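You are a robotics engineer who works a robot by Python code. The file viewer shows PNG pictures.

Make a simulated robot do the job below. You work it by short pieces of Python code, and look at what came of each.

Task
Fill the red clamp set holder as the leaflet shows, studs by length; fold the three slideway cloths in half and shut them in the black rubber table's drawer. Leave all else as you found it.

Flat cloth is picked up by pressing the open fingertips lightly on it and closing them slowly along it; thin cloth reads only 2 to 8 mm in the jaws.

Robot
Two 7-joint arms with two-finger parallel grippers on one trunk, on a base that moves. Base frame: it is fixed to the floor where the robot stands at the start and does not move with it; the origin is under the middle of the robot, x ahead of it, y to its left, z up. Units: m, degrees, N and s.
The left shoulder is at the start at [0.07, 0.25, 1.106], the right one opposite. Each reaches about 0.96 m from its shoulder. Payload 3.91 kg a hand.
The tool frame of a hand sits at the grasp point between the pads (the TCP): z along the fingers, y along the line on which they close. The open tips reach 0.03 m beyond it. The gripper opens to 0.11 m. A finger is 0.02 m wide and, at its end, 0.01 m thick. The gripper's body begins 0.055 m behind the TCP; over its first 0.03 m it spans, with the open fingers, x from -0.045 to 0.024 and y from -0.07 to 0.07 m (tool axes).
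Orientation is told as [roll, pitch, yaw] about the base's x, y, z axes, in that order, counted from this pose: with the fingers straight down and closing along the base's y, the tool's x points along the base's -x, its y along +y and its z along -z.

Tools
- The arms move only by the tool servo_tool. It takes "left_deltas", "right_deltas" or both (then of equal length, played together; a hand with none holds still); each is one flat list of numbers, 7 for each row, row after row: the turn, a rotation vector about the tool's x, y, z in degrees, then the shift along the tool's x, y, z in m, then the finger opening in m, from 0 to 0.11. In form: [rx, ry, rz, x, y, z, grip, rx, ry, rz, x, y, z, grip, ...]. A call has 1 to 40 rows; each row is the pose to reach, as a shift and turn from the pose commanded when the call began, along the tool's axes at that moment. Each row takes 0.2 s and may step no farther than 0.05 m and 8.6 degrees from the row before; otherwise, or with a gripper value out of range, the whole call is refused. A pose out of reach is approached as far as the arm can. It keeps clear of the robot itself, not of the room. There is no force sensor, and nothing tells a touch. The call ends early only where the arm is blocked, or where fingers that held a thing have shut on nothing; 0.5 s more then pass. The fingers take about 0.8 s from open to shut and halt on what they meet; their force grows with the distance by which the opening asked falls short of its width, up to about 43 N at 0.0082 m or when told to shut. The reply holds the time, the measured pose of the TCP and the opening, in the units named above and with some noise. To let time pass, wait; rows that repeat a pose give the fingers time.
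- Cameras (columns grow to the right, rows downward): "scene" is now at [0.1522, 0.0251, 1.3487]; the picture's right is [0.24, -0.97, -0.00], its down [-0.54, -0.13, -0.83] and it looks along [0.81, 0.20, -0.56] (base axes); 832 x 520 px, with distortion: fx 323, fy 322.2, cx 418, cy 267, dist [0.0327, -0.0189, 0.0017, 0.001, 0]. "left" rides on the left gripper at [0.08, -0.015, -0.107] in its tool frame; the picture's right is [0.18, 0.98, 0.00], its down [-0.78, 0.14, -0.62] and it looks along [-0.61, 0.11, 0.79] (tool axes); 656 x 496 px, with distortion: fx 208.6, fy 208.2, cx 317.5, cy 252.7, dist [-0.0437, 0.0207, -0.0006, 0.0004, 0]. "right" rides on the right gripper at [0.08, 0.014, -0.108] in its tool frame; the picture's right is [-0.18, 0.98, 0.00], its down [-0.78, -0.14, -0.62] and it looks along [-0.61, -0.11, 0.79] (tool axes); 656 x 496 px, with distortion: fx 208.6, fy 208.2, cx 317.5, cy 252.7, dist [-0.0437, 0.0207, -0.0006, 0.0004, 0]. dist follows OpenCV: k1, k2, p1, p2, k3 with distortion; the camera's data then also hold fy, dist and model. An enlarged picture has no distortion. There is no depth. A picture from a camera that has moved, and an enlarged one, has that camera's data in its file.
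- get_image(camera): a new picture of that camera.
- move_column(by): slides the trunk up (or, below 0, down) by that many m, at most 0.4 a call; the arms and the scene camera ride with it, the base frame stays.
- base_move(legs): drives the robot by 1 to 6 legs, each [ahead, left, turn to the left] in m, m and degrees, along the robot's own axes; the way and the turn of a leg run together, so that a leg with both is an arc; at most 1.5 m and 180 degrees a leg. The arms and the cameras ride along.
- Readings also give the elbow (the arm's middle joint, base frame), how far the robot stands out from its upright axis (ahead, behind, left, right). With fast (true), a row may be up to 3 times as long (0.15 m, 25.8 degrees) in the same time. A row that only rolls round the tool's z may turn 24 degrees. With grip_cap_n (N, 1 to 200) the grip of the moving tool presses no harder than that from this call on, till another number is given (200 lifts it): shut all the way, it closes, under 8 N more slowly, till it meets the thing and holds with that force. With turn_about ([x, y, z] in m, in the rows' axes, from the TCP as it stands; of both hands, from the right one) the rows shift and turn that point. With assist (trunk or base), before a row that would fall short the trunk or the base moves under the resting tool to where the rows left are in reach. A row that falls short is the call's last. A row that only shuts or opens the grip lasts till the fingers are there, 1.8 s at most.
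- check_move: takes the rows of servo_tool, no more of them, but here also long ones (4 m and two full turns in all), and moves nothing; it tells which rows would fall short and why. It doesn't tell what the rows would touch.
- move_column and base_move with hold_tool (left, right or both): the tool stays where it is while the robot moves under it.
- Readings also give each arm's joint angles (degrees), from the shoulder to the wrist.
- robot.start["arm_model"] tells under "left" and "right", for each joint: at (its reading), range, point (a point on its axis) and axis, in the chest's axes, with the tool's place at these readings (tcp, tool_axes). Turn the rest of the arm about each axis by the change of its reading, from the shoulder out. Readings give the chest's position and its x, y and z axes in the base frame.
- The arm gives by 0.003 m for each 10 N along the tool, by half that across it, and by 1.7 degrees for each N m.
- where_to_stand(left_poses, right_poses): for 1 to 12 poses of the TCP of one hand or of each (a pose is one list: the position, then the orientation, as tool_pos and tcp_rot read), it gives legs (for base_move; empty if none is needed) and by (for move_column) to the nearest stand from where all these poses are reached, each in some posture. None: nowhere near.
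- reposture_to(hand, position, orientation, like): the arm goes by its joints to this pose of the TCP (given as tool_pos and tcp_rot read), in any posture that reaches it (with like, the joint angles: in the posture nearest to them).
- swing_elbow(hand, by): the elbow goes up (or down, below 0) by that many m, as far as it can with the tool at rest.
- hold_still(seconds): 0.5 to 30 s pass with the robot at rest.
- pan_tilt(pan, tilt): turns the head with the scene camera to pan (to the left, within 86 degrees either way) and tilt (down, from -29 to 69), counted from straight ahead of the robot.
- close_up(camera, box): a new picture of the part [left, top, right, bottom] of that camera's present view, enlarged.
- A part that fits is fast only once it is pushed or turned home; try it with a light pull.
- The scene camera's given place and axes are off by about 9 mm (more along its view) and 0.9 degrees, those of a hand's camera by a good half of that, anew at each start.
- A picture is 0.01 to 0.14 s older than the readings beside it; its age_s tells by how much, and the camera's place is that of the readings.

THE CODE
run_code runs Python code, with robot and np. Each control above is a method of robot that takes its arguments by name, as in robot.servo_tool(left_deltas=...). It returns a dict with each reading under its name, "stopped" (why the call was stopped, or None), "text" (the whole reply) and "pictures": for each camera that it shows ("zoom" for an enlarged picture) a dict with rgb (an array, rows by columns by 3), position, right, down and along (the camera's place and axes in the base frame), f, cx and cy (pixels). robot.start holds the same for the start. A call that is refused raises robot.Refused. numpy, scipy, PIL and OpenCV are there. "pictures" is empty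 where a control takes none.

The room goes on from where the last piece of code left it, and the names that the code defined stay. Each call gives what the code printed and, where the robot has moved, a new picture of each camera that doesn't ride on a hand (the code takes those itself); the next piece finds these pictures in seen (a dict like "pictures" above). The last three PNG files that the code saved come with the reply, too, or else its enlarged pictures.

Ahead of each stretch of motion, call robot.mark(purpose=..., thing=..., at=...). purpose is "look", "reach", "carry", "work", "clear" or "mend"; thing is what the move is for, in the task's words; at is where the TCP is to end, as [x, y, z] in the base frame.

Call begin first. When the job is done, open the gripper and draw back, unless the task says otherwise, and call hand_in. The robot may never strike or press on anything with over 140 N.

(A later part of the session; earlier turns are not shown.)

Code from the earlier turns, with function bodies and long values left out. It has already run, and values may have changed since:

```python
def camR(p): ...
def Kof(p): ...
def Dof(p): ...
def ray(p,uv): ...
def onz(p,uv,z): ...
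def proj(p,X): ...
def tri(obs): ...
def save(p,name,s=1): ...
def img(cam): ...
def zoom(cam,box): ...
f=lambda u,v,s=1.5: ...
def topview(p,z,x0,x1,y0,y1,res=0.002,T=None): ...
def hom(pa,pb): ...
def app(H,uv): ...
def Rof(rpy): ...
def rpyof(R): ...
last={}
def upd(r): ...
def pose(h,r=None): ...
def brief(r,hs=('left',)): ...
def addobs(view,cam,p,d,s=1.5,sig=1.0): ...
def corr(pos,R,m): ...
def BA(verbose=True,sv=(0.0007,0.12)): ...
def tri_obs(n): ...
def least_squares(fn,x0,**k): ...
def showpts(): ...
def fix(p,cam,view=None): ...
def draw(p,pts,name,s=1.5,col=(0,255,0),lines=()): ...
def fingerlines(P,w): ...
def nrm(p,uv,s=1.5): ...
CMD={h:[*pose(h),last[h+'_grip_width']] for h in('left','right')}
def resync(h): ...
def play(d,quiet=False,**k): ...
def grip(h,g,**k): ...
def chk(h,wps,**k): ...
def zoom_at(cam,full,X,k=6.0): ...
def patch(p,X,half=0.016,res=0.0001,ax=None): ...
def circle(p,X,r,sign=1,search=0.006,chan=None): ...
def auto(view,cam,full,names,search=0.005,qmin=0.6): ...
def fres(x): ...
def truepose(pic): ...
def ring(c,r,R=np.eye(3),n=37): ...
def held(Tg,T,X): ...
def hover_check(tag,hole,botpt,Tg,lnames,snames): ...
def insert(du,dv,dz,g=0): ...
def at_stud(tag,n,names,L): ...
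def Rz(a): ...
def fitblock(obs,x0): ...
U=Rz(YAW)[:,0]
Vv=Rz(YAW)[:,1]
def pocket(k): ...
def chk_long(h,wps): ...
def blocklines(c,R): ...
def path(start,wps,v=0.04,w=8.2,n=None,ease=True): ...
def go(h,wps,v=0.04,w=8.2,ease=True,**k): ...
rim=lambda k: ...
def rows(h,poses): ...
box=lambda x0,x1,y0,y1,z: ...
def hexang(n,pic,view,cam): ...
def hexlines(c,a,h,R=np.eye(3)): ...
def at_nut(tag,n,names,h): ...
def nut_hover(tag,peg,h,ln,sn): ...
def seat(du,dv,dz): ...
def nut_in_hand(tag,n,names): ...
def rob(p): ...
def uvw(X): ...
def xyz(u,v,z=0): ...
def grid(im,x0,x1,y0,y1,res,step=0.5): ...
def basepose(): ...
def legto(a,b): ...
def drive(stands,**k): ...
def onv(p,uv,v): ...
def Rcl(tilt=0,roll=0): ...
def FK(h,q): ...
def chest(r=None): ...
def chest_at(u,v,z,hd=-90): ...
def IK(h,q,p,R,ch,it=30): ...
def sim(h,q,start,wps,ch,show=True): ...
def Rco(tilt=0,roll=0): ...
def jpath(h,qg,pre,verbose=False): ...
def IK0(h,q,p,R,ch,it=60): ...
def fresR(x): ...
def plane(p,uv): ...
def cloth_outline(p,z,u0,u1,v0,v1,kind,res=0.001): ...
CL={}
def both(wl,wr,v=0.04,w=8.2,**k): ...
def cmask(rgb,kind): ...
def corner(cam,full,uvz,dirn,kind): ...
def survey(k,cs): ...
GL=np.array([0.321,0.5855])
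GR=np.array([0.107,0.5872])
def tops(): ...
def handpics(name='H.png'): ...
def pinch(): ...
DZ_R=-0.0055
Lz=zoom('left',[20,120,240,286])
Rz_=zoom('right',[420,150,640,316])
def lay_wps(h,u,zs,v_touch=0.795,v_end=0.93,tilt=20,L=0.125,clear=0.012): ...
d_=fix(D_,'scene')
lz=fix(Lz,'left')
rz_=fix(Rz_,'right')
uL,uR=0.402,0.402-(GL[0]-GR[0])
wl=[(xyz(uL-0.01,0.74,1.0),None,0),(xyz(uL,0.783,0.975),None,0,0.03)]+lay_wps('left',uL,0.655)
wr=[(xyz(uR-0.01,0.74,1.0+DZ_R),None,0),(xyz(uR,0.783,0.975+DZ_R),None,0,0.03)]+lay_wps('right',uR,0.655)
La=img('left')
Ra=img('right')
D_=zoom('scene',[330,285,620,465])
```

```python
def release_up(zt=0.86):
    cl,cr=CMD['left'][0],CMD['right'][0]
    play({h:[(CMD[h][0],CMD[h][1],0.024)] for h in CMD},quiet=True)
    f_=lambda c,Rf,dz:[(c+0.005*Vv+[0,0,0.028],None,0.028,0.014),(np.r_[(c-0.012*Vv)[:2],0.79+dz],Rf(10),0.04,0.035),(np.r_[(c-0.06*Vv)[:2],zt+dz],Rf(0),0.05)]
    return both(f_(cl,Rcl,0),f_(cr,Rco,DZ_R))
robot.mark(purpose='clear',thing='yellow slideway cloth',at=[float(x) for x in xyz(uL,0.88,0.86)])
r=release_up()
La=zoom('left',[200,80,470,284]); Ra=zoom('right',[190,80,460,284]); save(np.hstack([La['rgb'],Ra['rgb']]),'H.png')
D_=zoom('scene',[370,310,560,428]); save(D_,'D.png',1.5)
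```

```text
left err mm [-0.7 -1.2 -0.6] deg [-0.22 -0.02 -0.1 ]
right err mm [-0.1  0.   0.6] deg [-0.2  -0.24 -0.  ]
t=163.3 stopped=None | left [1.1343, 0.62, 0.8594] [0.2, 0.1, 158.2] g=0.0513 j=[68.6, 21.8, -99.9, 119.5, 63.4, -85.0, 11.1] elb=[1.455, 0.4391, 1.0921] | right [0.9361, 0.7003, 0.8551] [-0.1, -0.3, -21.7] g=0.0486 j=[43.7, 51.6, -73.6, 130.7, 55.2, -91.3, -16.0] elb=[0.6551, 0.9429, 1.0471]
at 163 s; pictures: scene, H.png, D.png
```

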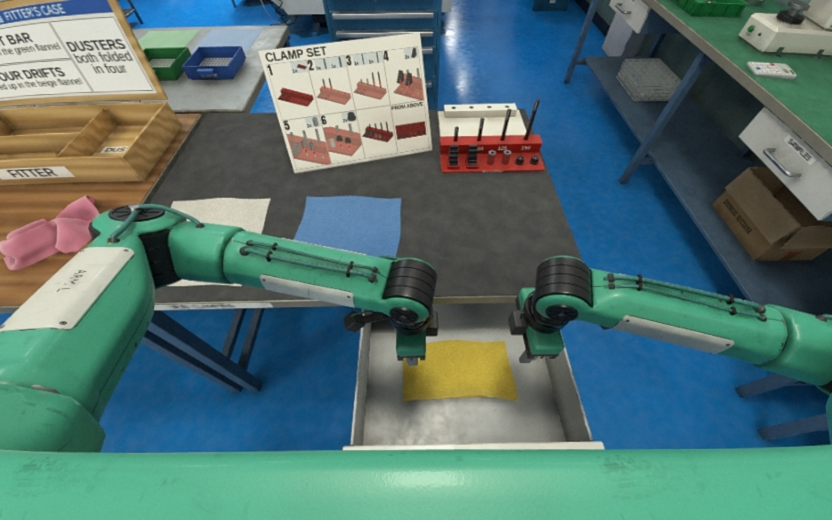

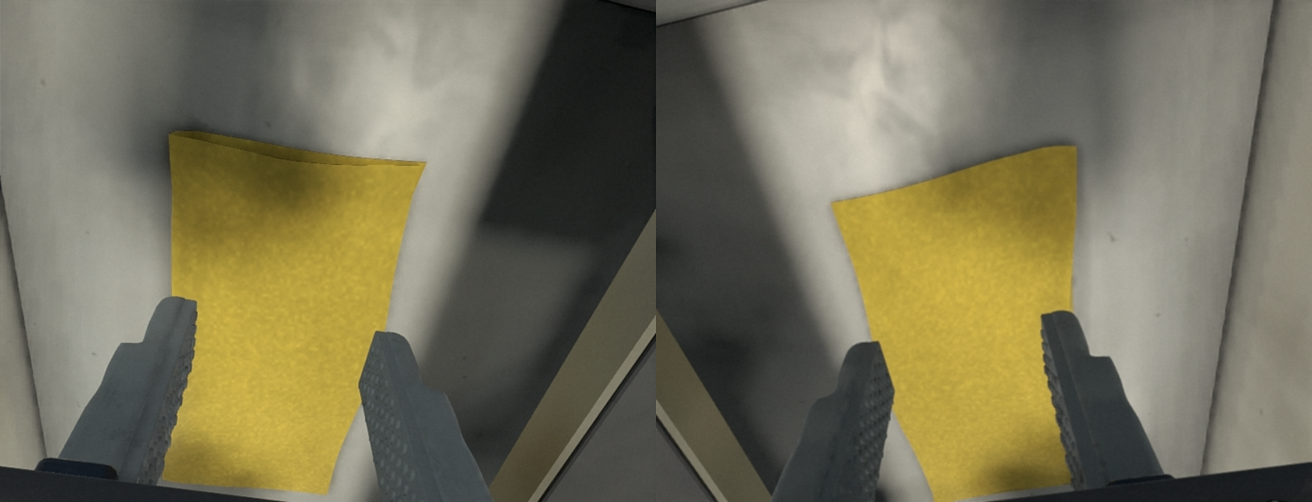

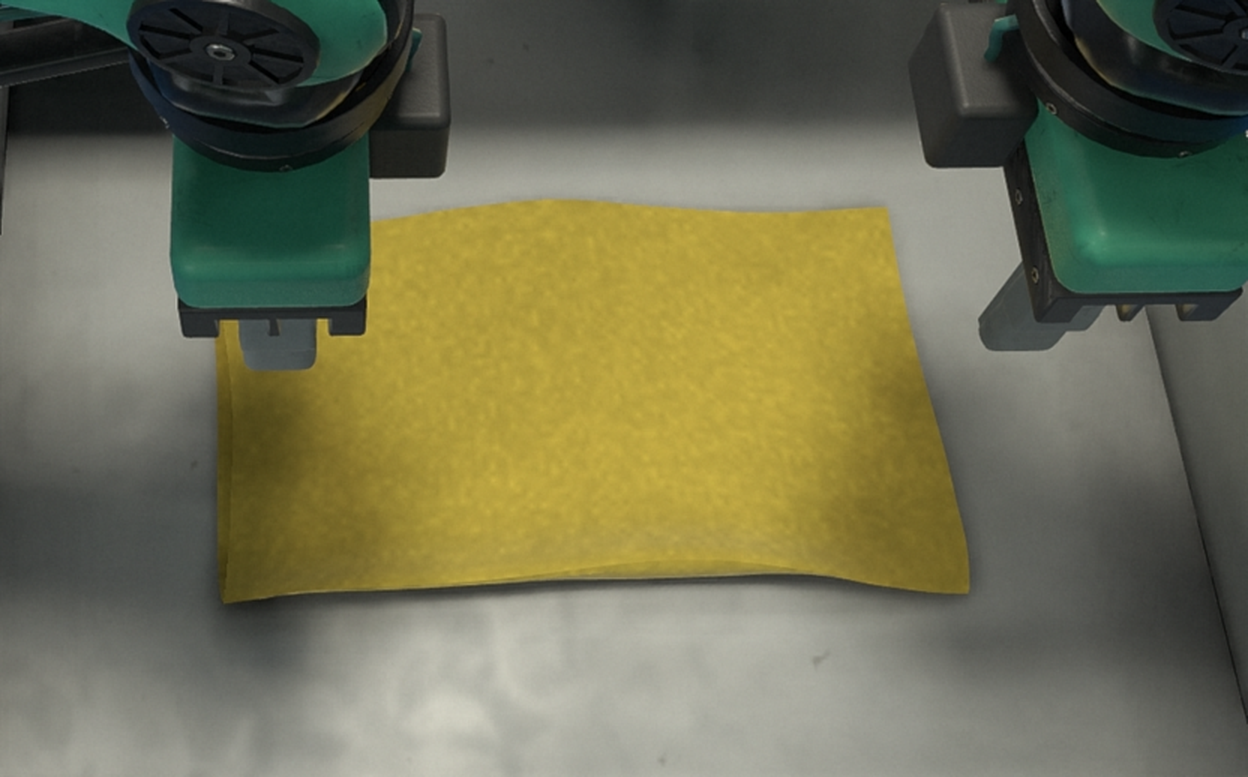

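```python
d_=fix(D_,'scene'); la=fix(La,'left'); ra=fix(Ra,'right')
for n,ob in dict(creaseL=[(d_,f(224,603)),(la,(169,134))],creaseR=[(d_,f(968,592)),(ra,(1076-656,147))],edgeR=[(d_,f(888,208)),(ra,(832-656,203))],edgeL=[(la,(426,163)),(ra,(0,0))][:1]+[(la,(426,163))]).items():
    if n=='edgeL': print(n,uvw(onz(la,(426,163),0.659))); continue
    X,e_=tri(ob); print(n,uvw(X),e_)
a=zoom('left',[250,110,380,270]); b=zoom('right',[290,110,420,270]); save(np.hstack([a['rgb'],b['rgb']]),'H.png')
# crease silhouette: cut the scene ray through the crease's middle with the plane of the left camera's silhouette
for uv in[(400,587),(600,567),(700,562),(800,567)]:
    for z in(0.66,0.67,0.68): 
        X=onz(d_,f(*uv),z); print(uv,z,uvw(X).round(3),proj(la,X)[0].round(0),proj(ra,X)[0].round(0)+[656,0])
```

```text
creaseL [0.4232 0.9436 0.6603] [0.0003, 0.0003]
creaseR [0.1659 0.9445 0.6652] [0.0005, 0.0005]
edgeR [0.1702 0.807  0.6669] [0.001, 0.001]
edgeL [0.4337 0.8046 0.659 ]
(400, 587) 0.66 [0.362 0.939 0.66 ] [174. 251.] [1078.  426.]
(400, 587) 0.67 [0.362 0.941 0.67 ] [167. 255.] [1084.  434.]
(400, 587) 0.68 [0.362 0.944 0.68 ] [160. 260.] [1089.  443.]
(600, 567) 0.66 [0.291 0.933 0.66 ] [178. 352.] [1067.  349.]
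(600, 567) 0.67 [0.293 0.936 0.67 ] [172. 357.] [1073.  358.]
(600, 567) 0.68 [0.294 0.938 0.68 ] [166. 363.] [1079.  366.]
(700, 562) 0.66 [0.256 0.932 0.66 ] [178. 393.] [1062.  303.]
(700, 562) 0.67 [0.258 0.935 0.67 ] [172. 399.] [1068.  311.]
(700, 562) 0.68 [0.259 0.937 0.68 ] [166. 405.] [1075.  320.]
(800, 567) 0.66 [0.221 0.935 0.66 ] [173. 429.] [1062.  249.]
(800, 567) 0.67 [0.223 0.937 0.67 ] [168. 435.] [1069.  258.]
(800, 567) 0.68 [0.226 0.939 0.68 ] [162. 441.] [1076.  267.]
at 163 s; pictures: H.png
```

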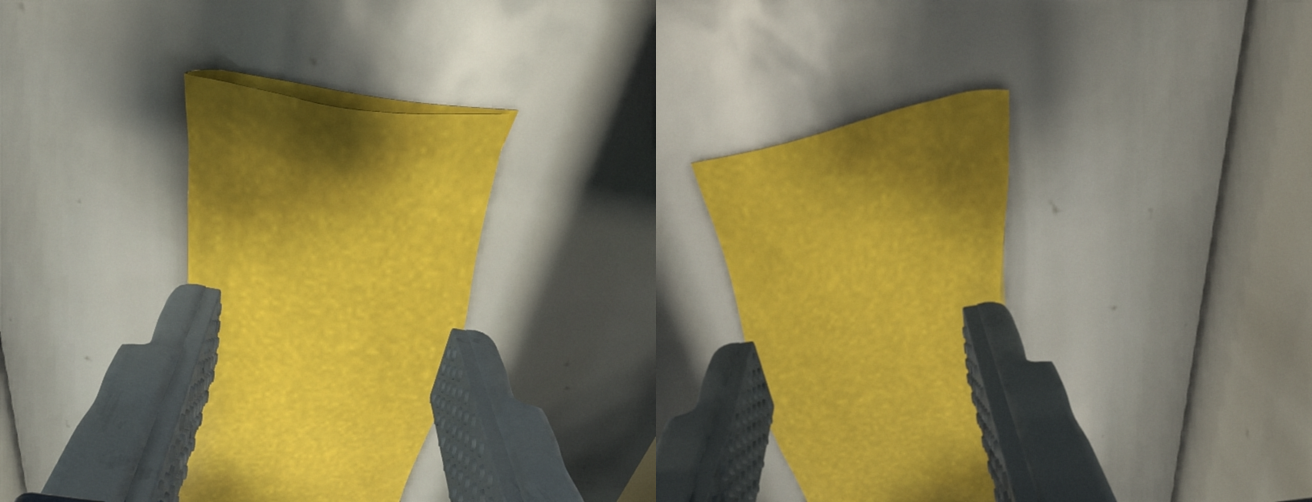

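```python
GL=np.array([0.671,0.582]); GR=np.array([0.456,0.591]); ang=np.degrees(np.arctan2(GL[1]-GR[1],GL[0]-GR[0])); print(ang)
robot.mark(purpose='reach',thing='blue slideway cloth',at=[float(x) for x in xyz(*GL,0.853)])
def hover_wps(G,Rf,dz,c):
    R=Rz(ang)@Rf(0); cu=uvw(c)
    return [(xyz(cu[0]+0.25*(G[0]-cu[0]),cu[1]+0.25*(G[1]-cu[1]),0.905+dz),None,0.05),(xyz(cu[0]+0.9*(G[0]-cu[0]),cu[1]+0.9*(G[1]-cu[1]),0.905+dz),R,0.05),(xyz(*G,0.88+dz),R,0.05,0.03)]
wl=hover_wps(GL,Rcl,0,CMD['left'][0]); wr=hover_wps(GR,Rco,DZ_R,CMD['right'][0])
chk('left',wl+[(xyz(*GL,0.85),)]); chk('right',wr+[(xyz(*GR,0.845),),(xyz(*GR,1.0),)])
r=both(wl,wr)
ED=survey('b',CL['b'][2]); handpics()
```

```text
-2.3970285300595973
every row is in reach
every row is in reach
left err mm [ 0.3 -0.9 -0.5] deg [-0.08 -0.18 -0.  ]
right err mm [-0.4 -0.8  0.1] deg [0.08 0.18 0.2 ]
t=166.8 stopped=None | left [1.275, 0.2437, 0.8795] [0.0, 0.2, 155.9] g=0.0513 j=[76.6, 41.3, -92.9, 79.7, 81.6, -76.7, -52.2] elb=[1.5818, 0.4372, 1.161] | right [1.0778, 0.3316, 0.8746] [0.0, 0.2, -23.9] g=0.0486 j=[64.8, -0.9, -72.2, 59.0, 59.1, -91.2, -32.7] elb=[0.8901, 0.6551, 1.0701]
left [0.6906 0.4361] 
left [0.7078 0.7198] scene [0.7054 0.7237] tri [0.707  0.722  0.8202] [0.0002, 0.0002]
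  mid [0.6992 0.5779] length 0.2842209175975617 tcp [0.6716 0.5813 0.8795]
right [0.4301 0.458 ] 
right [0.4463 0.7334] scene [0.4451 0.734 ] tri [0.4457 0.7336 0.8228] [0.0006, 0.0006]
  mid [0.4382 0.5957] length 0.2758760591280077 tcp [0.4559 0.5901 0.8746]
at 167 s; pictures: scene, H.png
```

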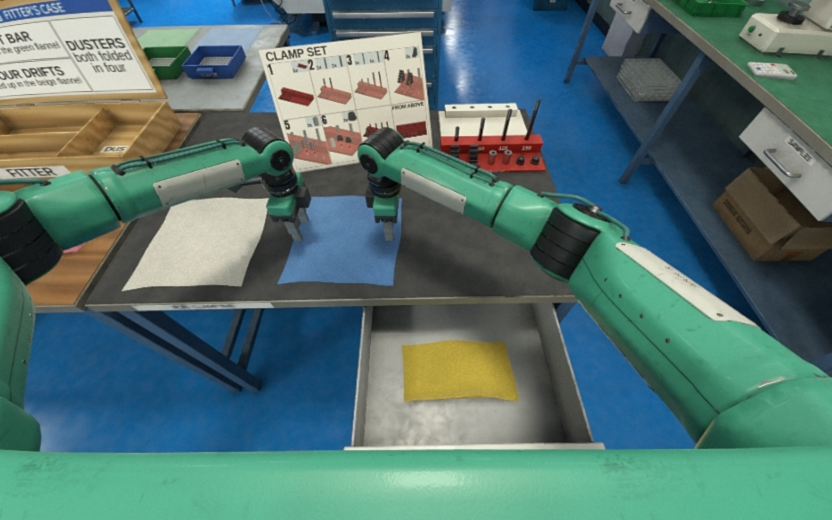

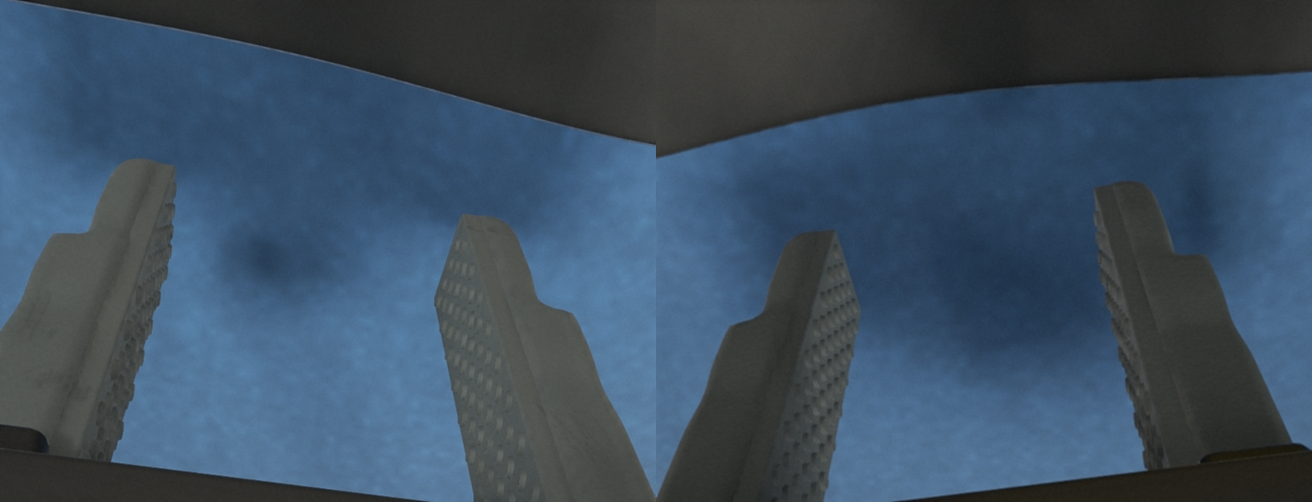

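```python
GL=np.array([0.671,0.5805]); GR=np.array([0.456,0.595])
def touch(zl,zr):
    r=both([(xyz(*GL,zl+0.007),None,0.05,0.012),(xyz(*GL,zl),None,0.05,0.004)],[(xyz(*GR,zr+0.007),None,0.05,0.012),(xyz(*GR,zr),None,0.05,0.004)]); tops()
touch(0.8530,0.8478)
```

```text
left err mm [-0.5 -1.4  1.5] deg [-0.26 -0.1   0.1 ]
right err mm [-0.6 -0.4  1.7] deg [0.17 0.14 0.2 ]
t=168.3 stopped=None | left [1.2736, 0.2418, 0.8545] [0.2, 0.2, 156.0] g=0.0483 j=[74.4, 40.1, -93.0, 77.3, 80.5, -74.6, -53.0] elb=[1.5749, 0.4369, 1.1481] | right [1.0791, 0.3357, 0.8495] [0.1, 0.2, -23.9] g=0.0486 j=[63.0, -1.2, -72.9, 57.7, 57.9, -89.2, -33.3] elb=[0.8942, 0.6599, 1.058]
{'left': [0.671, 0.579, 0.8545], 'right': [0.4556, 0.5944, 0.8495]}
at 168 s; pictures: scene
```

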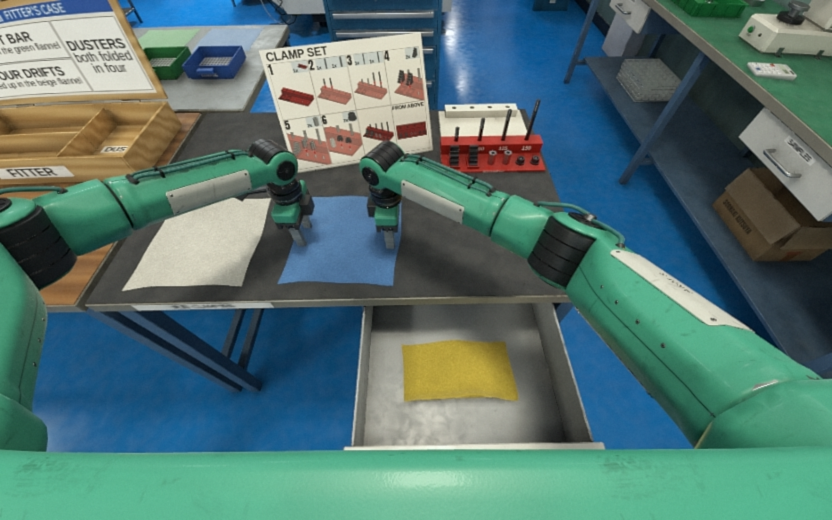

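```python
robot.mark(purpose='work',thing='blue slideway cloth',at=[float(x) for x in CMD['left'][0]])
r=pinch(); tops()
cs=CL['b'][2].copy(); cs[:2,1]+=0.018; cs[2:,1]-=0.018
ED=survey('b',cs); handpics()
G=zoom('scene',[250,170,450,295]); save(G,'G.png',1.2)
```

```text
left err mm [-0.1 -0.9  1.6] deg [-0.1   0.26  0.1 ]
right err mm [-0.6 -0.8  1.8] deg [0.22 0.01 0.1 ]
t=172.1 stopped=None | left [1.274, 0.2423, 0.8546] [0.2, -0.2, 156.0] g=0.0021 j=[74.3, 40.3, -92.7, 77.4, 80.7, -74.5, -53.2] elb=[1.577, 0.438, 1.147] | right [1.0791, 0.3353, 0.8496] [0.2, 0.1, -24.0] g=0.0021 j=[63.0, -1.3, -72.8, 57.4, 57.9, -89.2, -33.4] elb=[0.8949, 0.659, 1.0579]
{'left': [0.6712, 0.5796, 0.8546], 'right': [0.4558, 0.594, 0.8496]}
left [0.6948 0.4586] 
left [0.706  0.7081] scene [0.7033 0.7126] tri [0.705  0.7107 0.82  ] [0.0002, 0.0002]
  mid [0.7004 0.5834] length 0.24975125625309663 tcp [0.6712 0.5796 0.8546]
right [0.4343 0.4709] 
right [0.4439 0.7178] scene [0.4427 0.7184] tri [0.4433 0.718  0.8228] [0.0006, 0.0006]
  mid [0.4391 0.5944] length 0.2470865637787696 tcp [0.4558 0.594  0.8496]
at 172 s; pictures: scene, H.png, G.png
```

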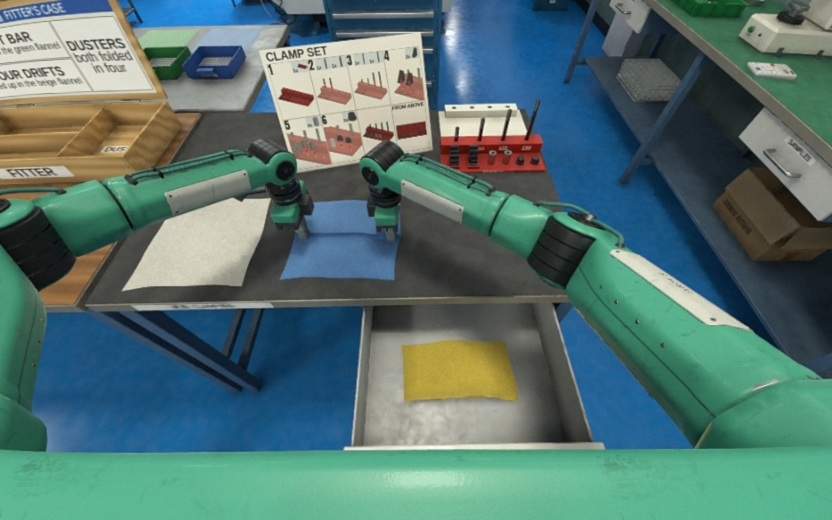

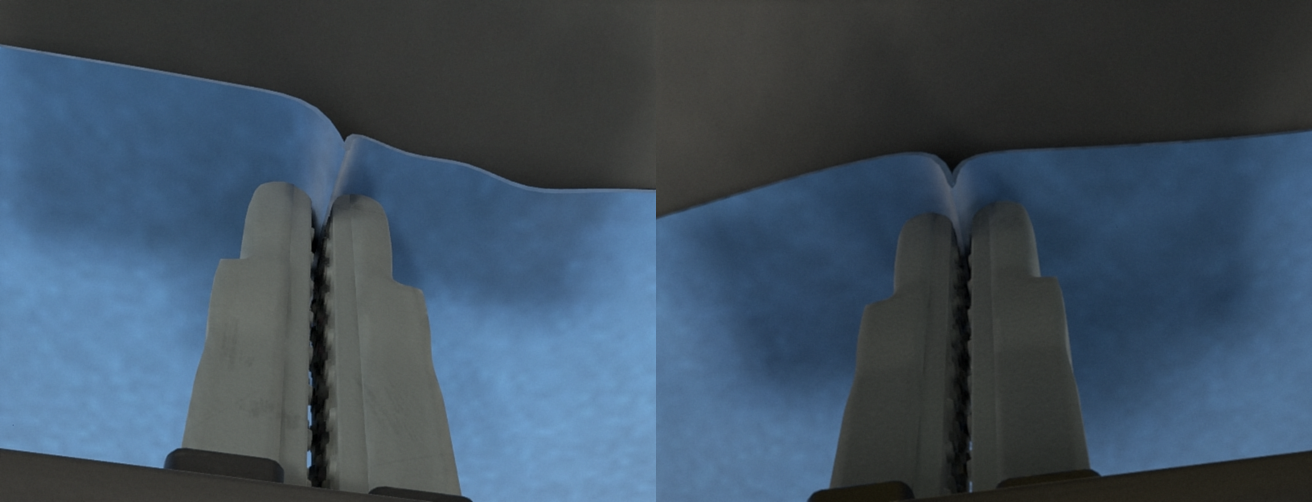

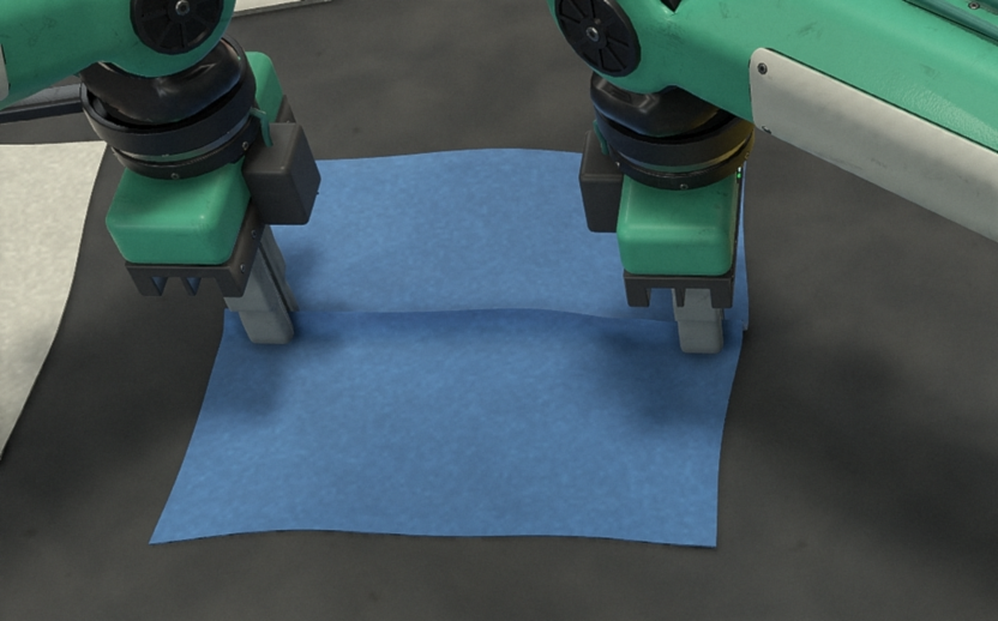

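```python
def lift(z=1.0):
    return both([(xyz(*GL,0.88),None,0,0.012),(xyz(*GL,z),None,0,0.025)],[(xyz(*GR,0.88+DZ_R),None,0,0.012),(xyz(*GR,z+DZ_R),None,0,0.025)])
robot.mark(purpose='work',thing='blue slideway cloth',at=[float(x) for x in xyz(*GL,1.0)])
r=lift(1.0)
assert min(last['left_grip_width'],last['right_grip_width'])>0.001
save(zoom('scene',[230,140,450,280]),'G.png',1.0)
sep=np.linalg.norm(GL-GR); uL=0.402; uR=uL-sep
kw=dict(v_touch=0.811,v_end=0.935,tilt=17)
wl=[(xyz(uL+0.02,0.765,1.0),Rcl(0),0),(xyz(uL,0.797,0.975),None,0,0.025)]+lay_wps('left',uL,0.660,**kw)
wr=[(xyz(uR+0.02,0.765,1.0+DZ_R),Rco(0),0),(xyz(uR,0.797,0.975+DZ_R),None,0,0.025)]+lay_wps('right',uR,0.660,**kw)
robot.mark(purpose='carry',thing='blue slideway cloth',at=[float(x) for x in wl[-1][0]])
r=both(wl,wr,v=0.032); tops()
La=zoom('left',[230,110,500,314]); Ra=zoom('right',[150,110,420,314]); save(np.hstack([La['rgb'],Ra['rgb']]),'H.png')
D_=zoom('scene',[370,310,560,428]); save(D_,'D.png',1.2)
```

```text
left err mm [-0.2 -1.   0.1] deg [-0.1   0.26  0.1 ]
right err mm [-0.8 -0.8  0.4] deg [0.26 0.1  0.1 ]
t=174.3 stopped=None | left [1.2739, 0.2422, 1.0001] [0.2, -0.2, 156.0] g=0.0021 j=[85.5, 43.7, -89.1, 84.3, 86.8, -87.0, -51.1] elb=[1.5949, 0.4341, 1.2121] | right [1.0789, 0.3353, 0.9949] [0.2, 0.2, -24.0] g=0.0021 j=[72.3, 0.3, -67.7, 65.9, 64.2, -101.9, -28.8] elb=[0.8739, 0.641, 1.1211]
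left err mm [-0.4 -1.  -0.8] deg [ 0.02 -0.22  0.  ]
right err mm [-0.1 -0.1 -0.4] deg [-0.04 -0.09 -0.1 ]
t=181.2 stopped=None | left [1.1581, 0.6792, 0.7019] [16.9, 0.2, 158.3] g=0.0021 j=[54.4, 15.8, -118.9, 112.8, 25.7, -81.7, 27.2] elb=[1.4351, 0.4899, 1.0] | right [0.9582, 0.7597, 0.6968] [-17.0, -0.1, -21.8] g=0.0021 j=[27.4, 50.8, -90.0, 123.1, 10.7, -72.3, -3.5] elb=[0.682, 1.0, 0.997]
{'left': [0.402, 0.9427, 0.7019], 'right': [0.1865, 0.9436, 0.6968]}
at 181 s; pictures: scene, G.png, H.png, D.png
```

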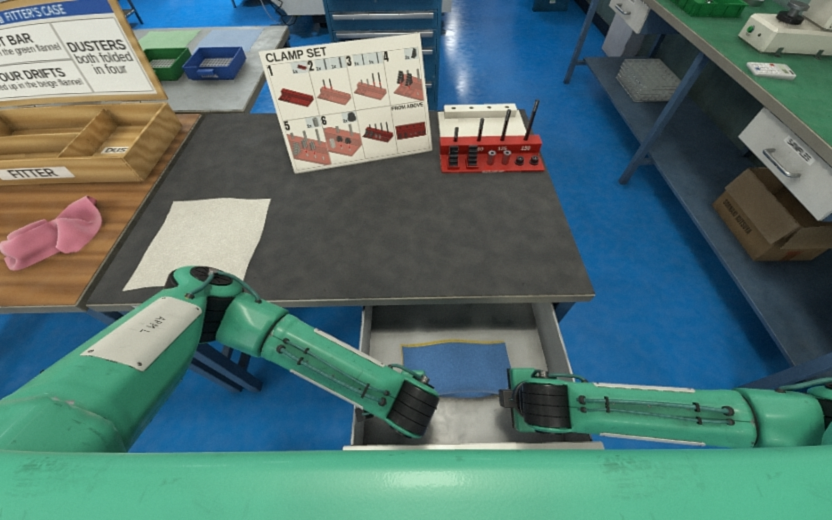

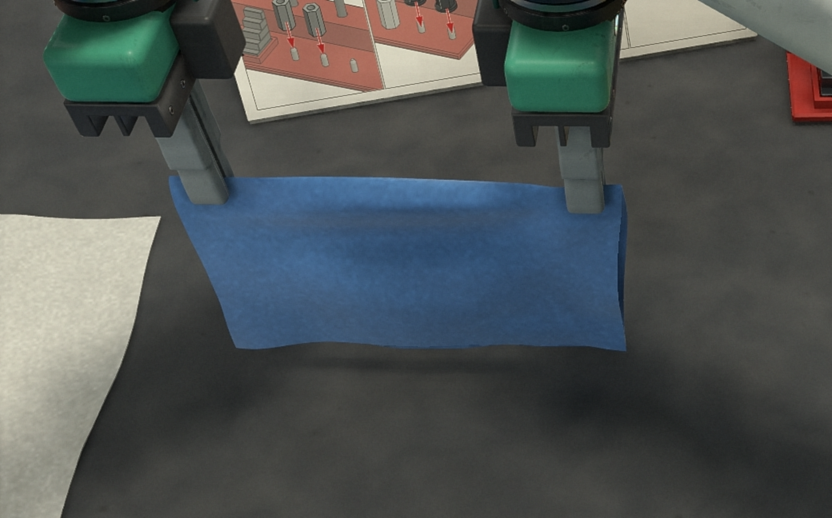

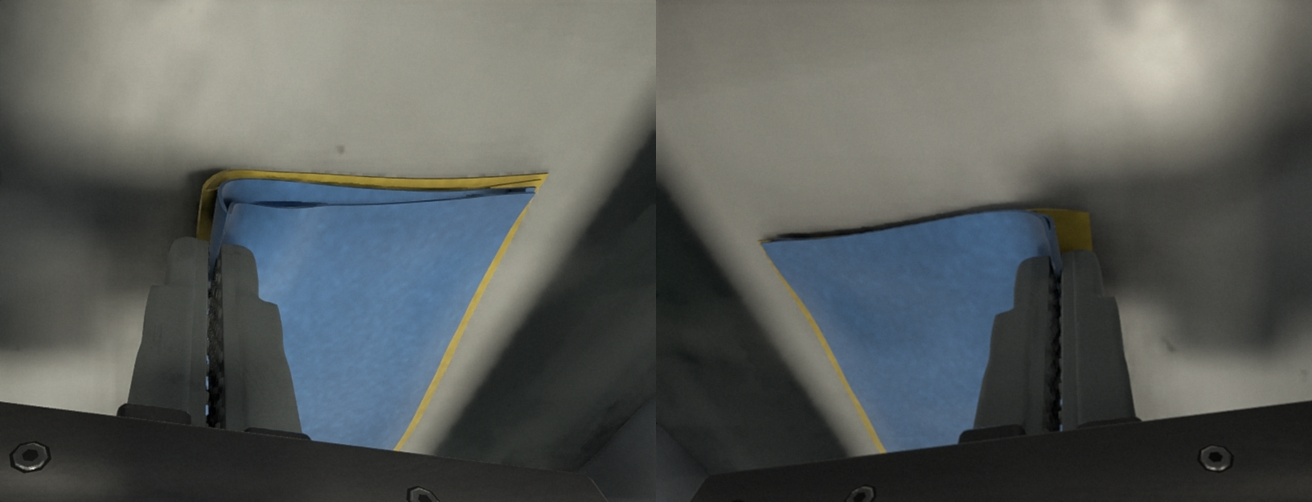

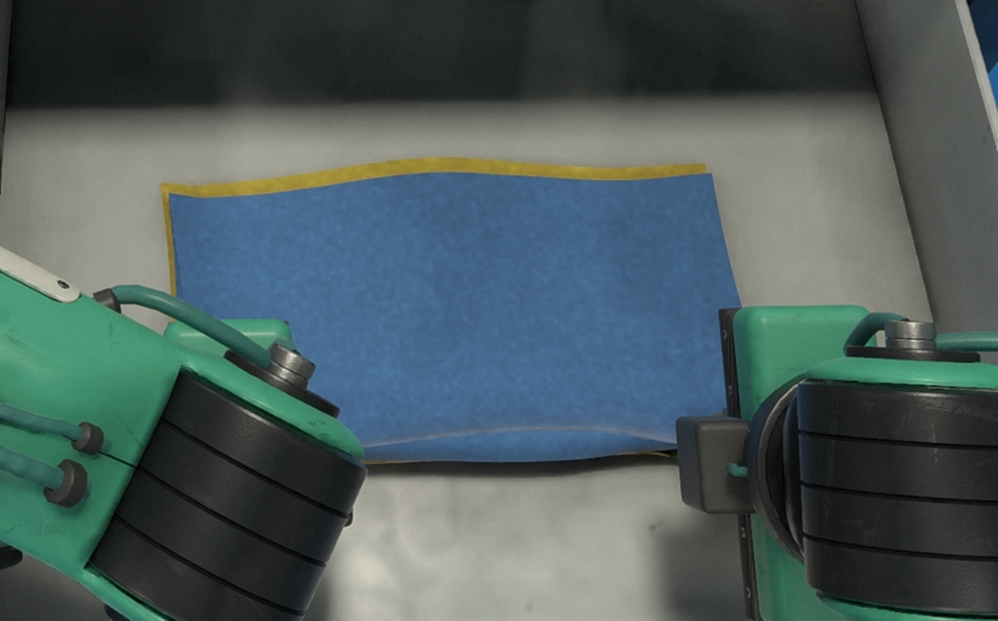

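```python
r=both([(CMD['left'][0]+0.002*U+0.004*Vv,None,0,0.003)],[(CMD['right'][0]-0.002*U+0.004*Vv,None,0,0.003)]); tops()
D_=zoom('scene',[370,310,560,428]); save(D_,'D.png',1.2)
```

```text
left err mm [-0.7 -1.3 -0.3] deg [ 0.09 -0.04 -0.1 ]
right err mm [ 0.1 -0.7  0.6] deg [-0.15 -0.37 -0.1 ]
t=181.9 stopped=None | left [1.1611, 0.6818, 0.7024] [16.9, 0.0, 158.2] g=0.0021 j=[54.2, 16.1, -119.1, 113.3, 25.2, -81.8, 27.5] elb=[1.4371, 0.491, 1.0001] | right [0.958, 0.7636, 0.6978] [-17.0, -0.4, -21.8] g=0.0021 j=[27.0, 51.3, -90.1, 123.5, 10.3, -72.1, -3.4] elb=[0.6811, 1.003, 0.9981]
{'left': [0.4038, 0.9463, 0.7024], 'right': [0.1849, 0.9472, 0.6978]}
at 182 s; pictures: scene, D.png
```

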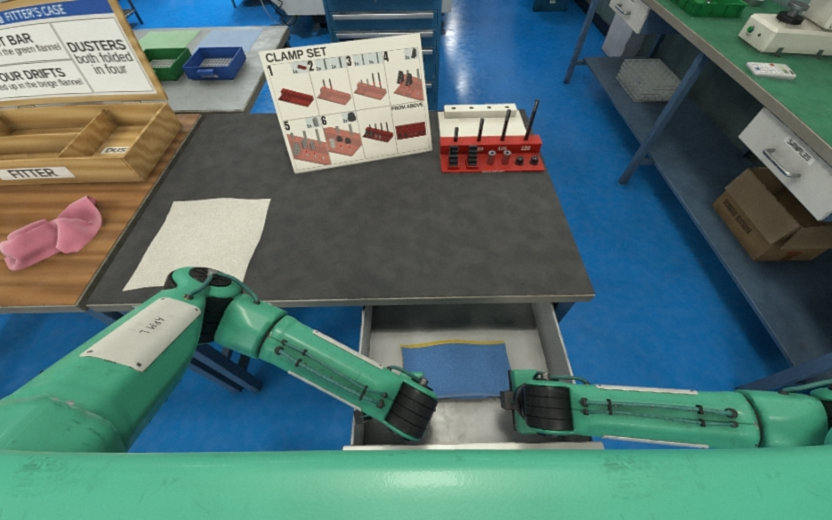

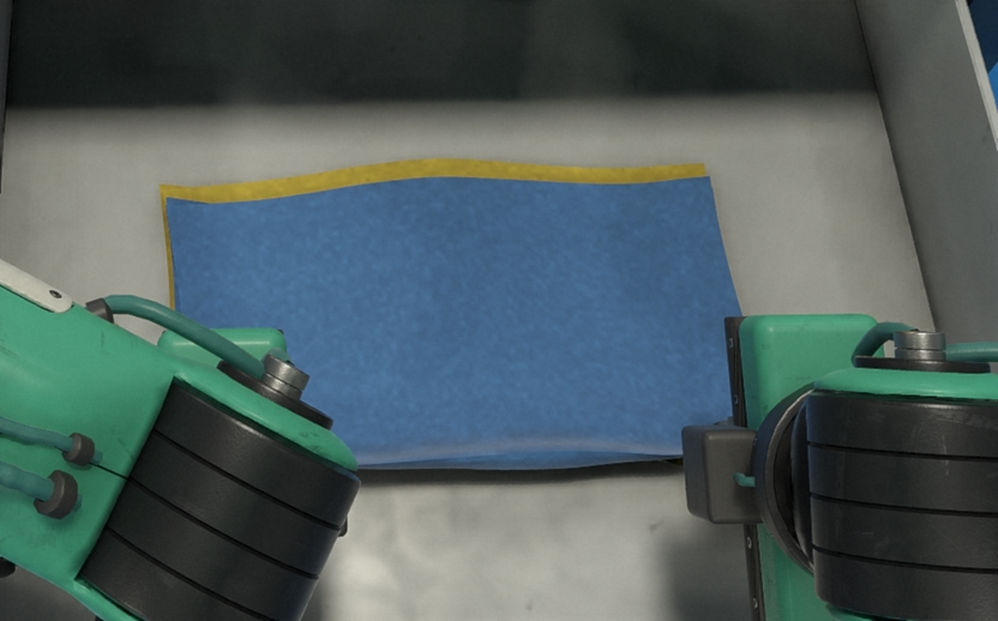

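```python
def release_up(zt=0.86,dv=0.002):
    cl,cr=CMD['left'][0],CMD['right'][0]
    play({h:[(CMD[h][0],CMD[h][1],0.024)] for h in CMD},quiet=True)
    f_=lambda c,Rf,dz:[(c+dv*Vv+[0,0,0.028],None,0.028,0.014),(np.r_[(c-0.012*Vv)[:2],0.79+dz],Rf(10),0.04,0.035),(np.r_[(c-0.07*Vv)[:2],zt+dz],Rf(0),0.05)]
    return both(f_(cl,Rcl,0),f_(cr,Rco,DZ_R))
robot.mark(purpose='clear',thing='blue slideway cloth',at=[float(x) for x in xyz(uL,0.88,0.9)])
r=release_up(0.90)
La=zoom('left',[230,90,420,234]); Ra=zoom('right',[240,90,430,234]); save(np.hstack([La['rgb'],Ra['rgb']]),'H.png')
D_=zoom('scene',[370,310,560,428]); save(D_,'D.png',1.5)
```

```text
left err mm [-0.5 -1.2 -0.5] deg [-0.02 -0.32  0.1 ]
right err mm [-0.9  0.   0.7] deg [-0.17 -0.15 -0.  ]
t=184.8 stopped=None | left [1.1354, 0.6169, 0.8995] [-0.1, 0.3, 158.4] g=0.0513 j=[72.7, 22.1, -97.7, 122.1, 68.8, -87.1, 12.3] elb=[1.4532, 0.4299, 1.1189] | right [0.9311, 0.6993, 0.8952] [-0.1, -0.2, -21.7] g=0.0513 j=[49.7, 53.0, -73.8, 133.6, 61.2, -93.4, -14.2] elb=[0.644, 0.934, 1.073]
at 185 s; pictures: scene, H.png, D.png
```

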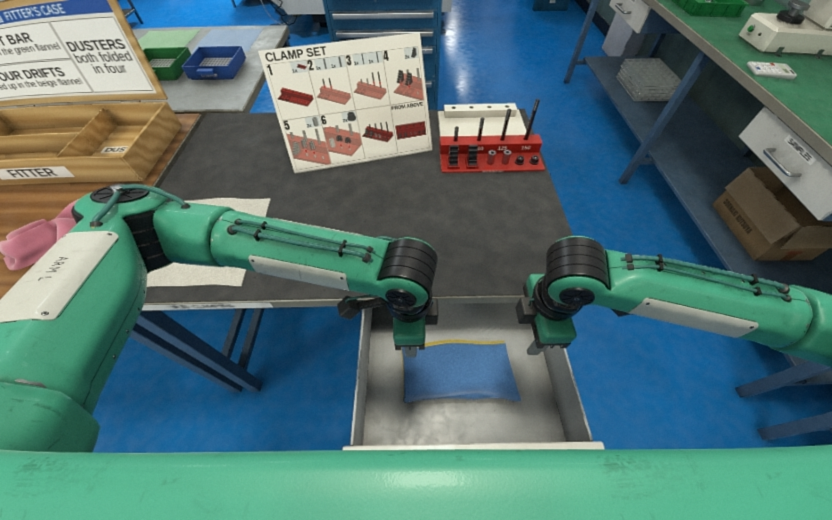

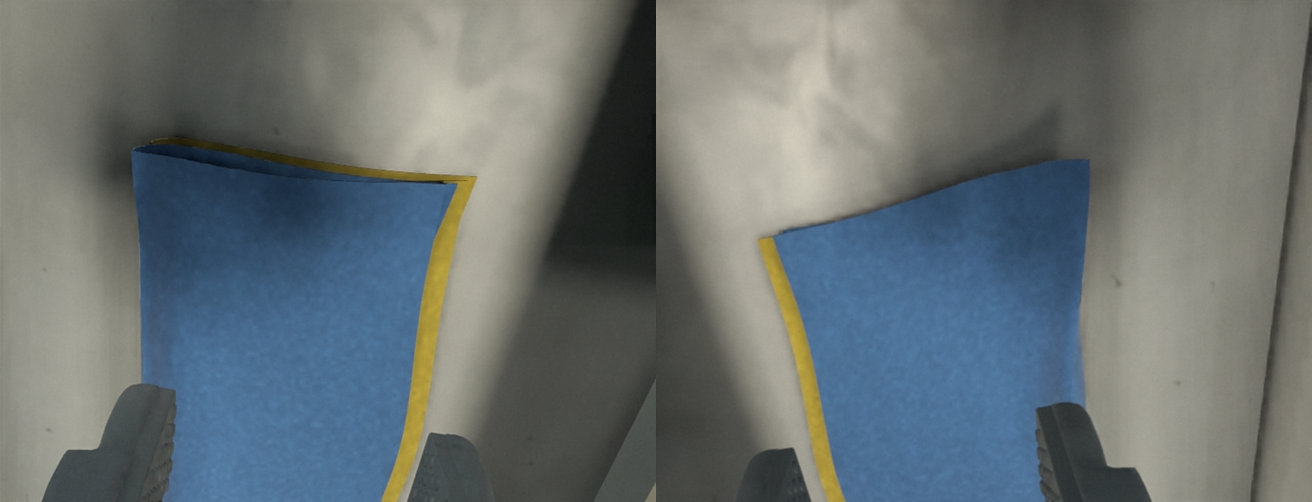

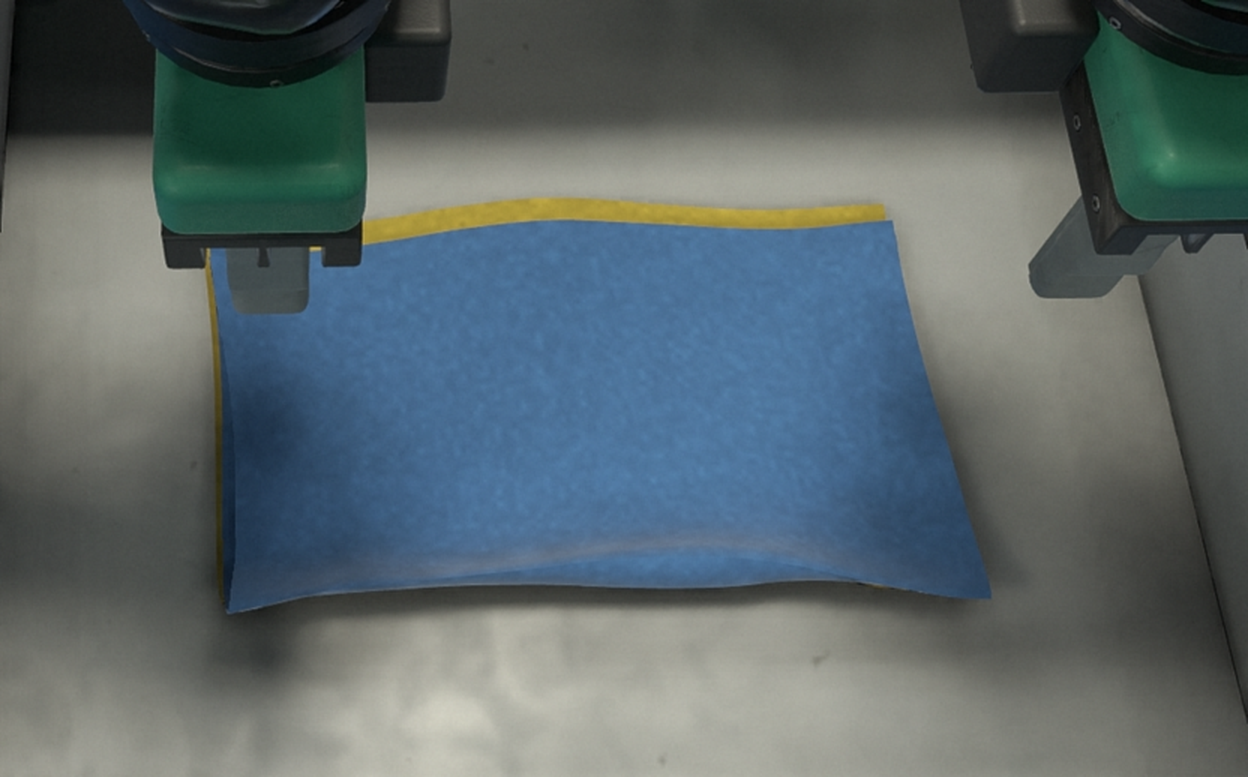

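```python
d_=fix(D_,'scene'); la=fix(La,'left'); ra=fix(Ra,'right')
for n,ob in dict(creaseL=[(d_,f(229,613)),(la,(132,151))],creaseR=[(d_,f(991,598)),(ra,(1089-656,160))],edgeR=[(d_,f(892,221)),(ra,(776-656,236))]).items():
    X,e_=tri(ob); print(n,uvw(X),e_)
Lz=zoom('left',[235,130,365,228]); Rz2=zoom('right',[320,130,450,228])
pts=[onz(d_,f(*uv),z) for uv in[(450,572),(600,553),(700,542),(780,550)] for z in(0.67,0.68,0.69)]
a=draw(fix(Lz,'left'),pts,None,s=1); b=draw(fix(Rz2,'right'),pts,None,s=1); save(np.hstack([a,b]),'H.png')
for X in pts: print(uvw(X).round(3),end=' ')
```

```text
creaseL [0.4207 0.9491 0.6711] [0.0001, 0.0001]
creaseR [0.1627 0.9495 0.6794] [0.0007, 0.0007]
edgeR [0.1705 0.8137 0.6708] [0.0011, 0.0011]
[0.344 0.937 0.67 ] [0.345 0.939 0.68 ] [0.346 0.941 0.69 ] [0.292 0.931 0.67 ] [0.293 0.934 0.68 ] [0.295 0.936 0.69 ] [0.257 0.928 0.67 ] [0.259 0.93  0.68 ] [0.26  0.933 0.69 ] [0.23  0.931 0.67 ] [0.232 0.933 0.68 ] [0.234 0.936 0.69 ]
at 185 s; pictures: H.png
```

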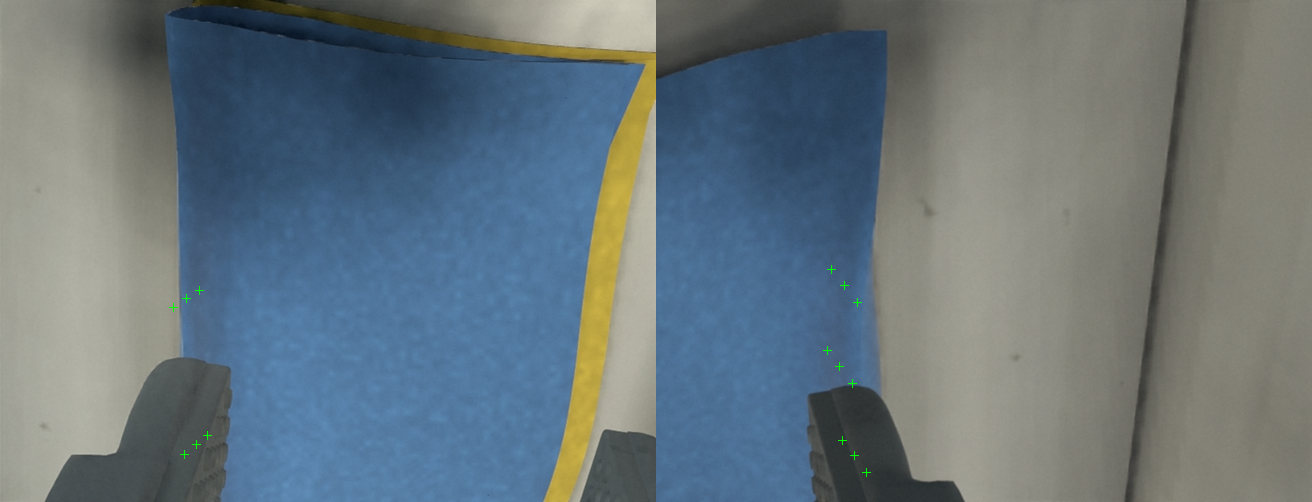

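```python
GL=np.array([1.019,0.591]); GR=np.array([0.806,0.589]); ang=1.2
robot.mark(purpose='reach',thing='white slideway cloth',at=[float(x) for x in xyz(*GL,0.853)])
r=drive([(0.77,1.255,-90)])
for h in CMD: print(h,uvw(pose(h)[0]),(pose(h)[0]-CMD[h][0])*1000); resync(h)
def hover_wps(G,Rf,dz,c):
    R=Rz(ang)@Rf(0); cu=uvw(c)
    return [(xyz(cu[0]+0.9*(G[0]-cu[0]),cu[1]+0.9*(G[1]-cu[1]),0.90+dz),R,0.05),(xyz(*G,0.88+dz),R,0.05,0.03)]
wl=hover_wps(GL,Rcl,0,CMD['left'][0]); wr=hover_wps(GR,Rco,DZ_R,CMD['right'][0])
chk('left',wl+[(xyz(*GL,0.85),)]); chk('right',wr+[(xyz(*GR,0.845),),(xyz(*GR,1.0),)])
r=both(wl,wr)
csw=np.array([[0.788,0.446],[1.048,0.450],[1.045,0.733],[0.786,0.727]])
ED=survey('w',csw); La=img('left'); Ra=img('right'); save(np.hstack([La['rgb'],Ra['rgb']]),'H.png')
```

```text
legs [[-0.001  0.378  0.3  ]] now [  0.7601   1.2499 -90.2   ] None
left [0.7815 0.8752 0.8991] [ 9.4428 -0.8803 -0.9   ]
right [0.5614 0.8745 0.8949] [ 8.8179 -0.8794  0.4   ]
every row is in reach
every row is in reach
left err mm [-0.4  0.4  0.3] deg [ 0.   0.  -0.3]
right err mm [ 0.9  0.5 -0.2] deg [-0.12  0.26  0.2 ]
t=190.8 stopped=None | left [1.6009, 0.1247, 0.8803] [0.0, 0.0, 159.2] g=0.0513 j=[76.9, 39.6, -93.5, 82.2, 81.2, -76.8, -45.0] elb=[1.9222, 0.2948, 1.1599] | right [1.4036, 0.2017, 0.8743] [-0.2, 0.2, -20.3] g=0.0513 j=[65.4, 3.5, -74.3, 63.5, 61.4, -90.5, -35.2] elb=[1.2101, 0.522, 1.0719]
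left [1.0508 0.4483] 
left [1.0478 0.7304] scene [1.0454 0.7343] tri [1.0469 0.7326 0.8201] [0.0002, 0.0002]
  mid [1.0493 0.5894] length 0.2821159513391613 tcp [1.0184 0.5913 0.8803]
right [0.7887 0.4512] 
right [0.7861 0.7253] scene [0.7849 0.7274] tri [0.7857 0.7263 0.8218] [0.0008, 0.0008]
  mid [0.7874 0.5883] length 0.27411233098859306 tcp [0.8067 0.5898 0.8743]
at 191 s; pictures: scene, H.png
```

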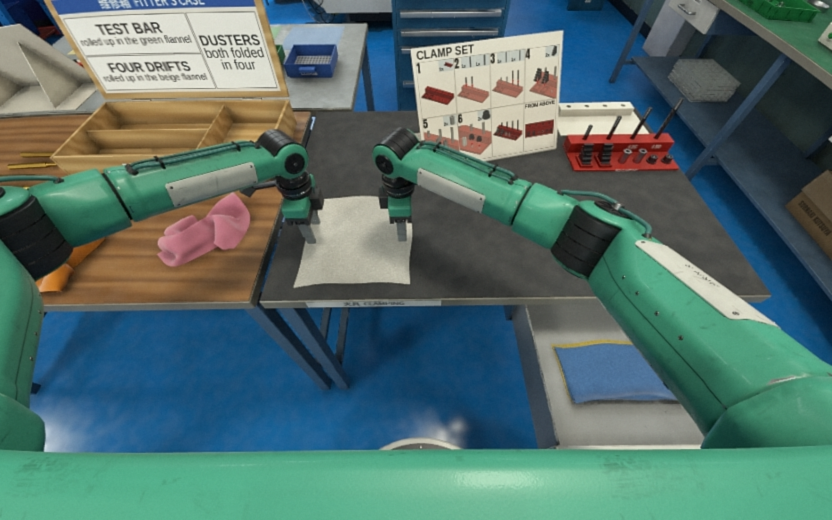

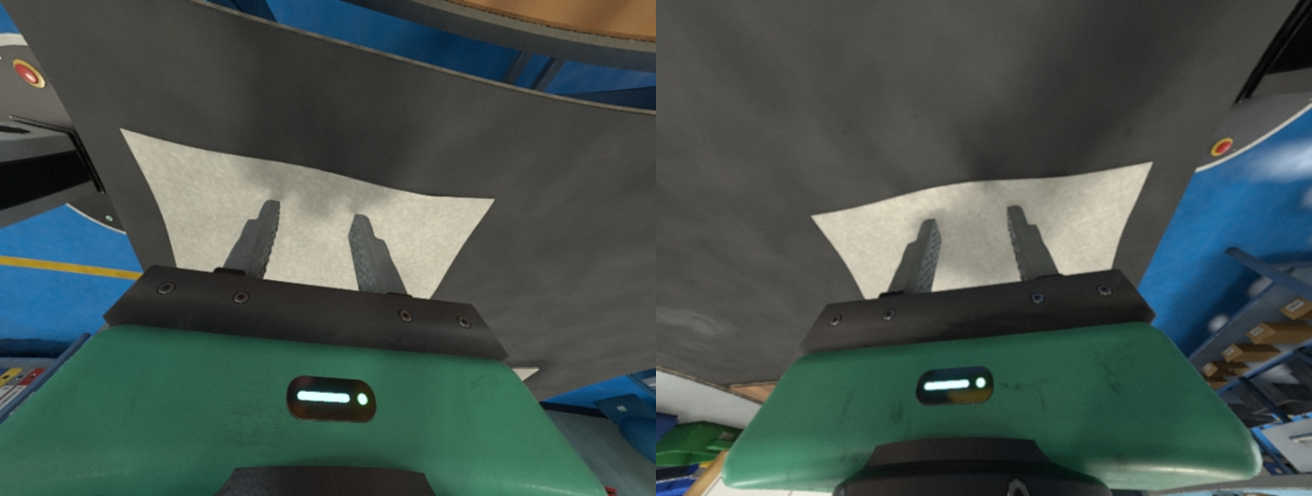

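```python
GL=np.array([1.021,0.5892]); GR=np.array([0.8065,0.588])
touch(0.8530,0.8475)
```

```text
left err mm [-0.4  0.3  1.4] deg [-0.19  0.07 -0.3 ]
right err mm [1.  1.  1.6] deg [0.2  0.25 0.4 ]
t=192.4 stopped=None | left [1.6021, 0.1221, 0.8544] [0.2, 0.0, 159.2] g=0.0492 j=[74.7, 38.7, -93.7, 79.9, 79.9, -74.7, -45.9] elb=[1.9169, 0.2973, 1.1469] | right [1.4038, 0.201, 0.8491] [0.1, 0.3, -20.1] g=0.0483 j=[63.9, 2.5, -74.9, 60.5, 60.5, -88.4, -36.8] elb=[1.218, 0.524, 1.063]
{'left': [1.0205, 0.5893, 0.8544], 'right': [0.8071, 0.5893, 0.8491]}
at 192 s; pictures: scene
```

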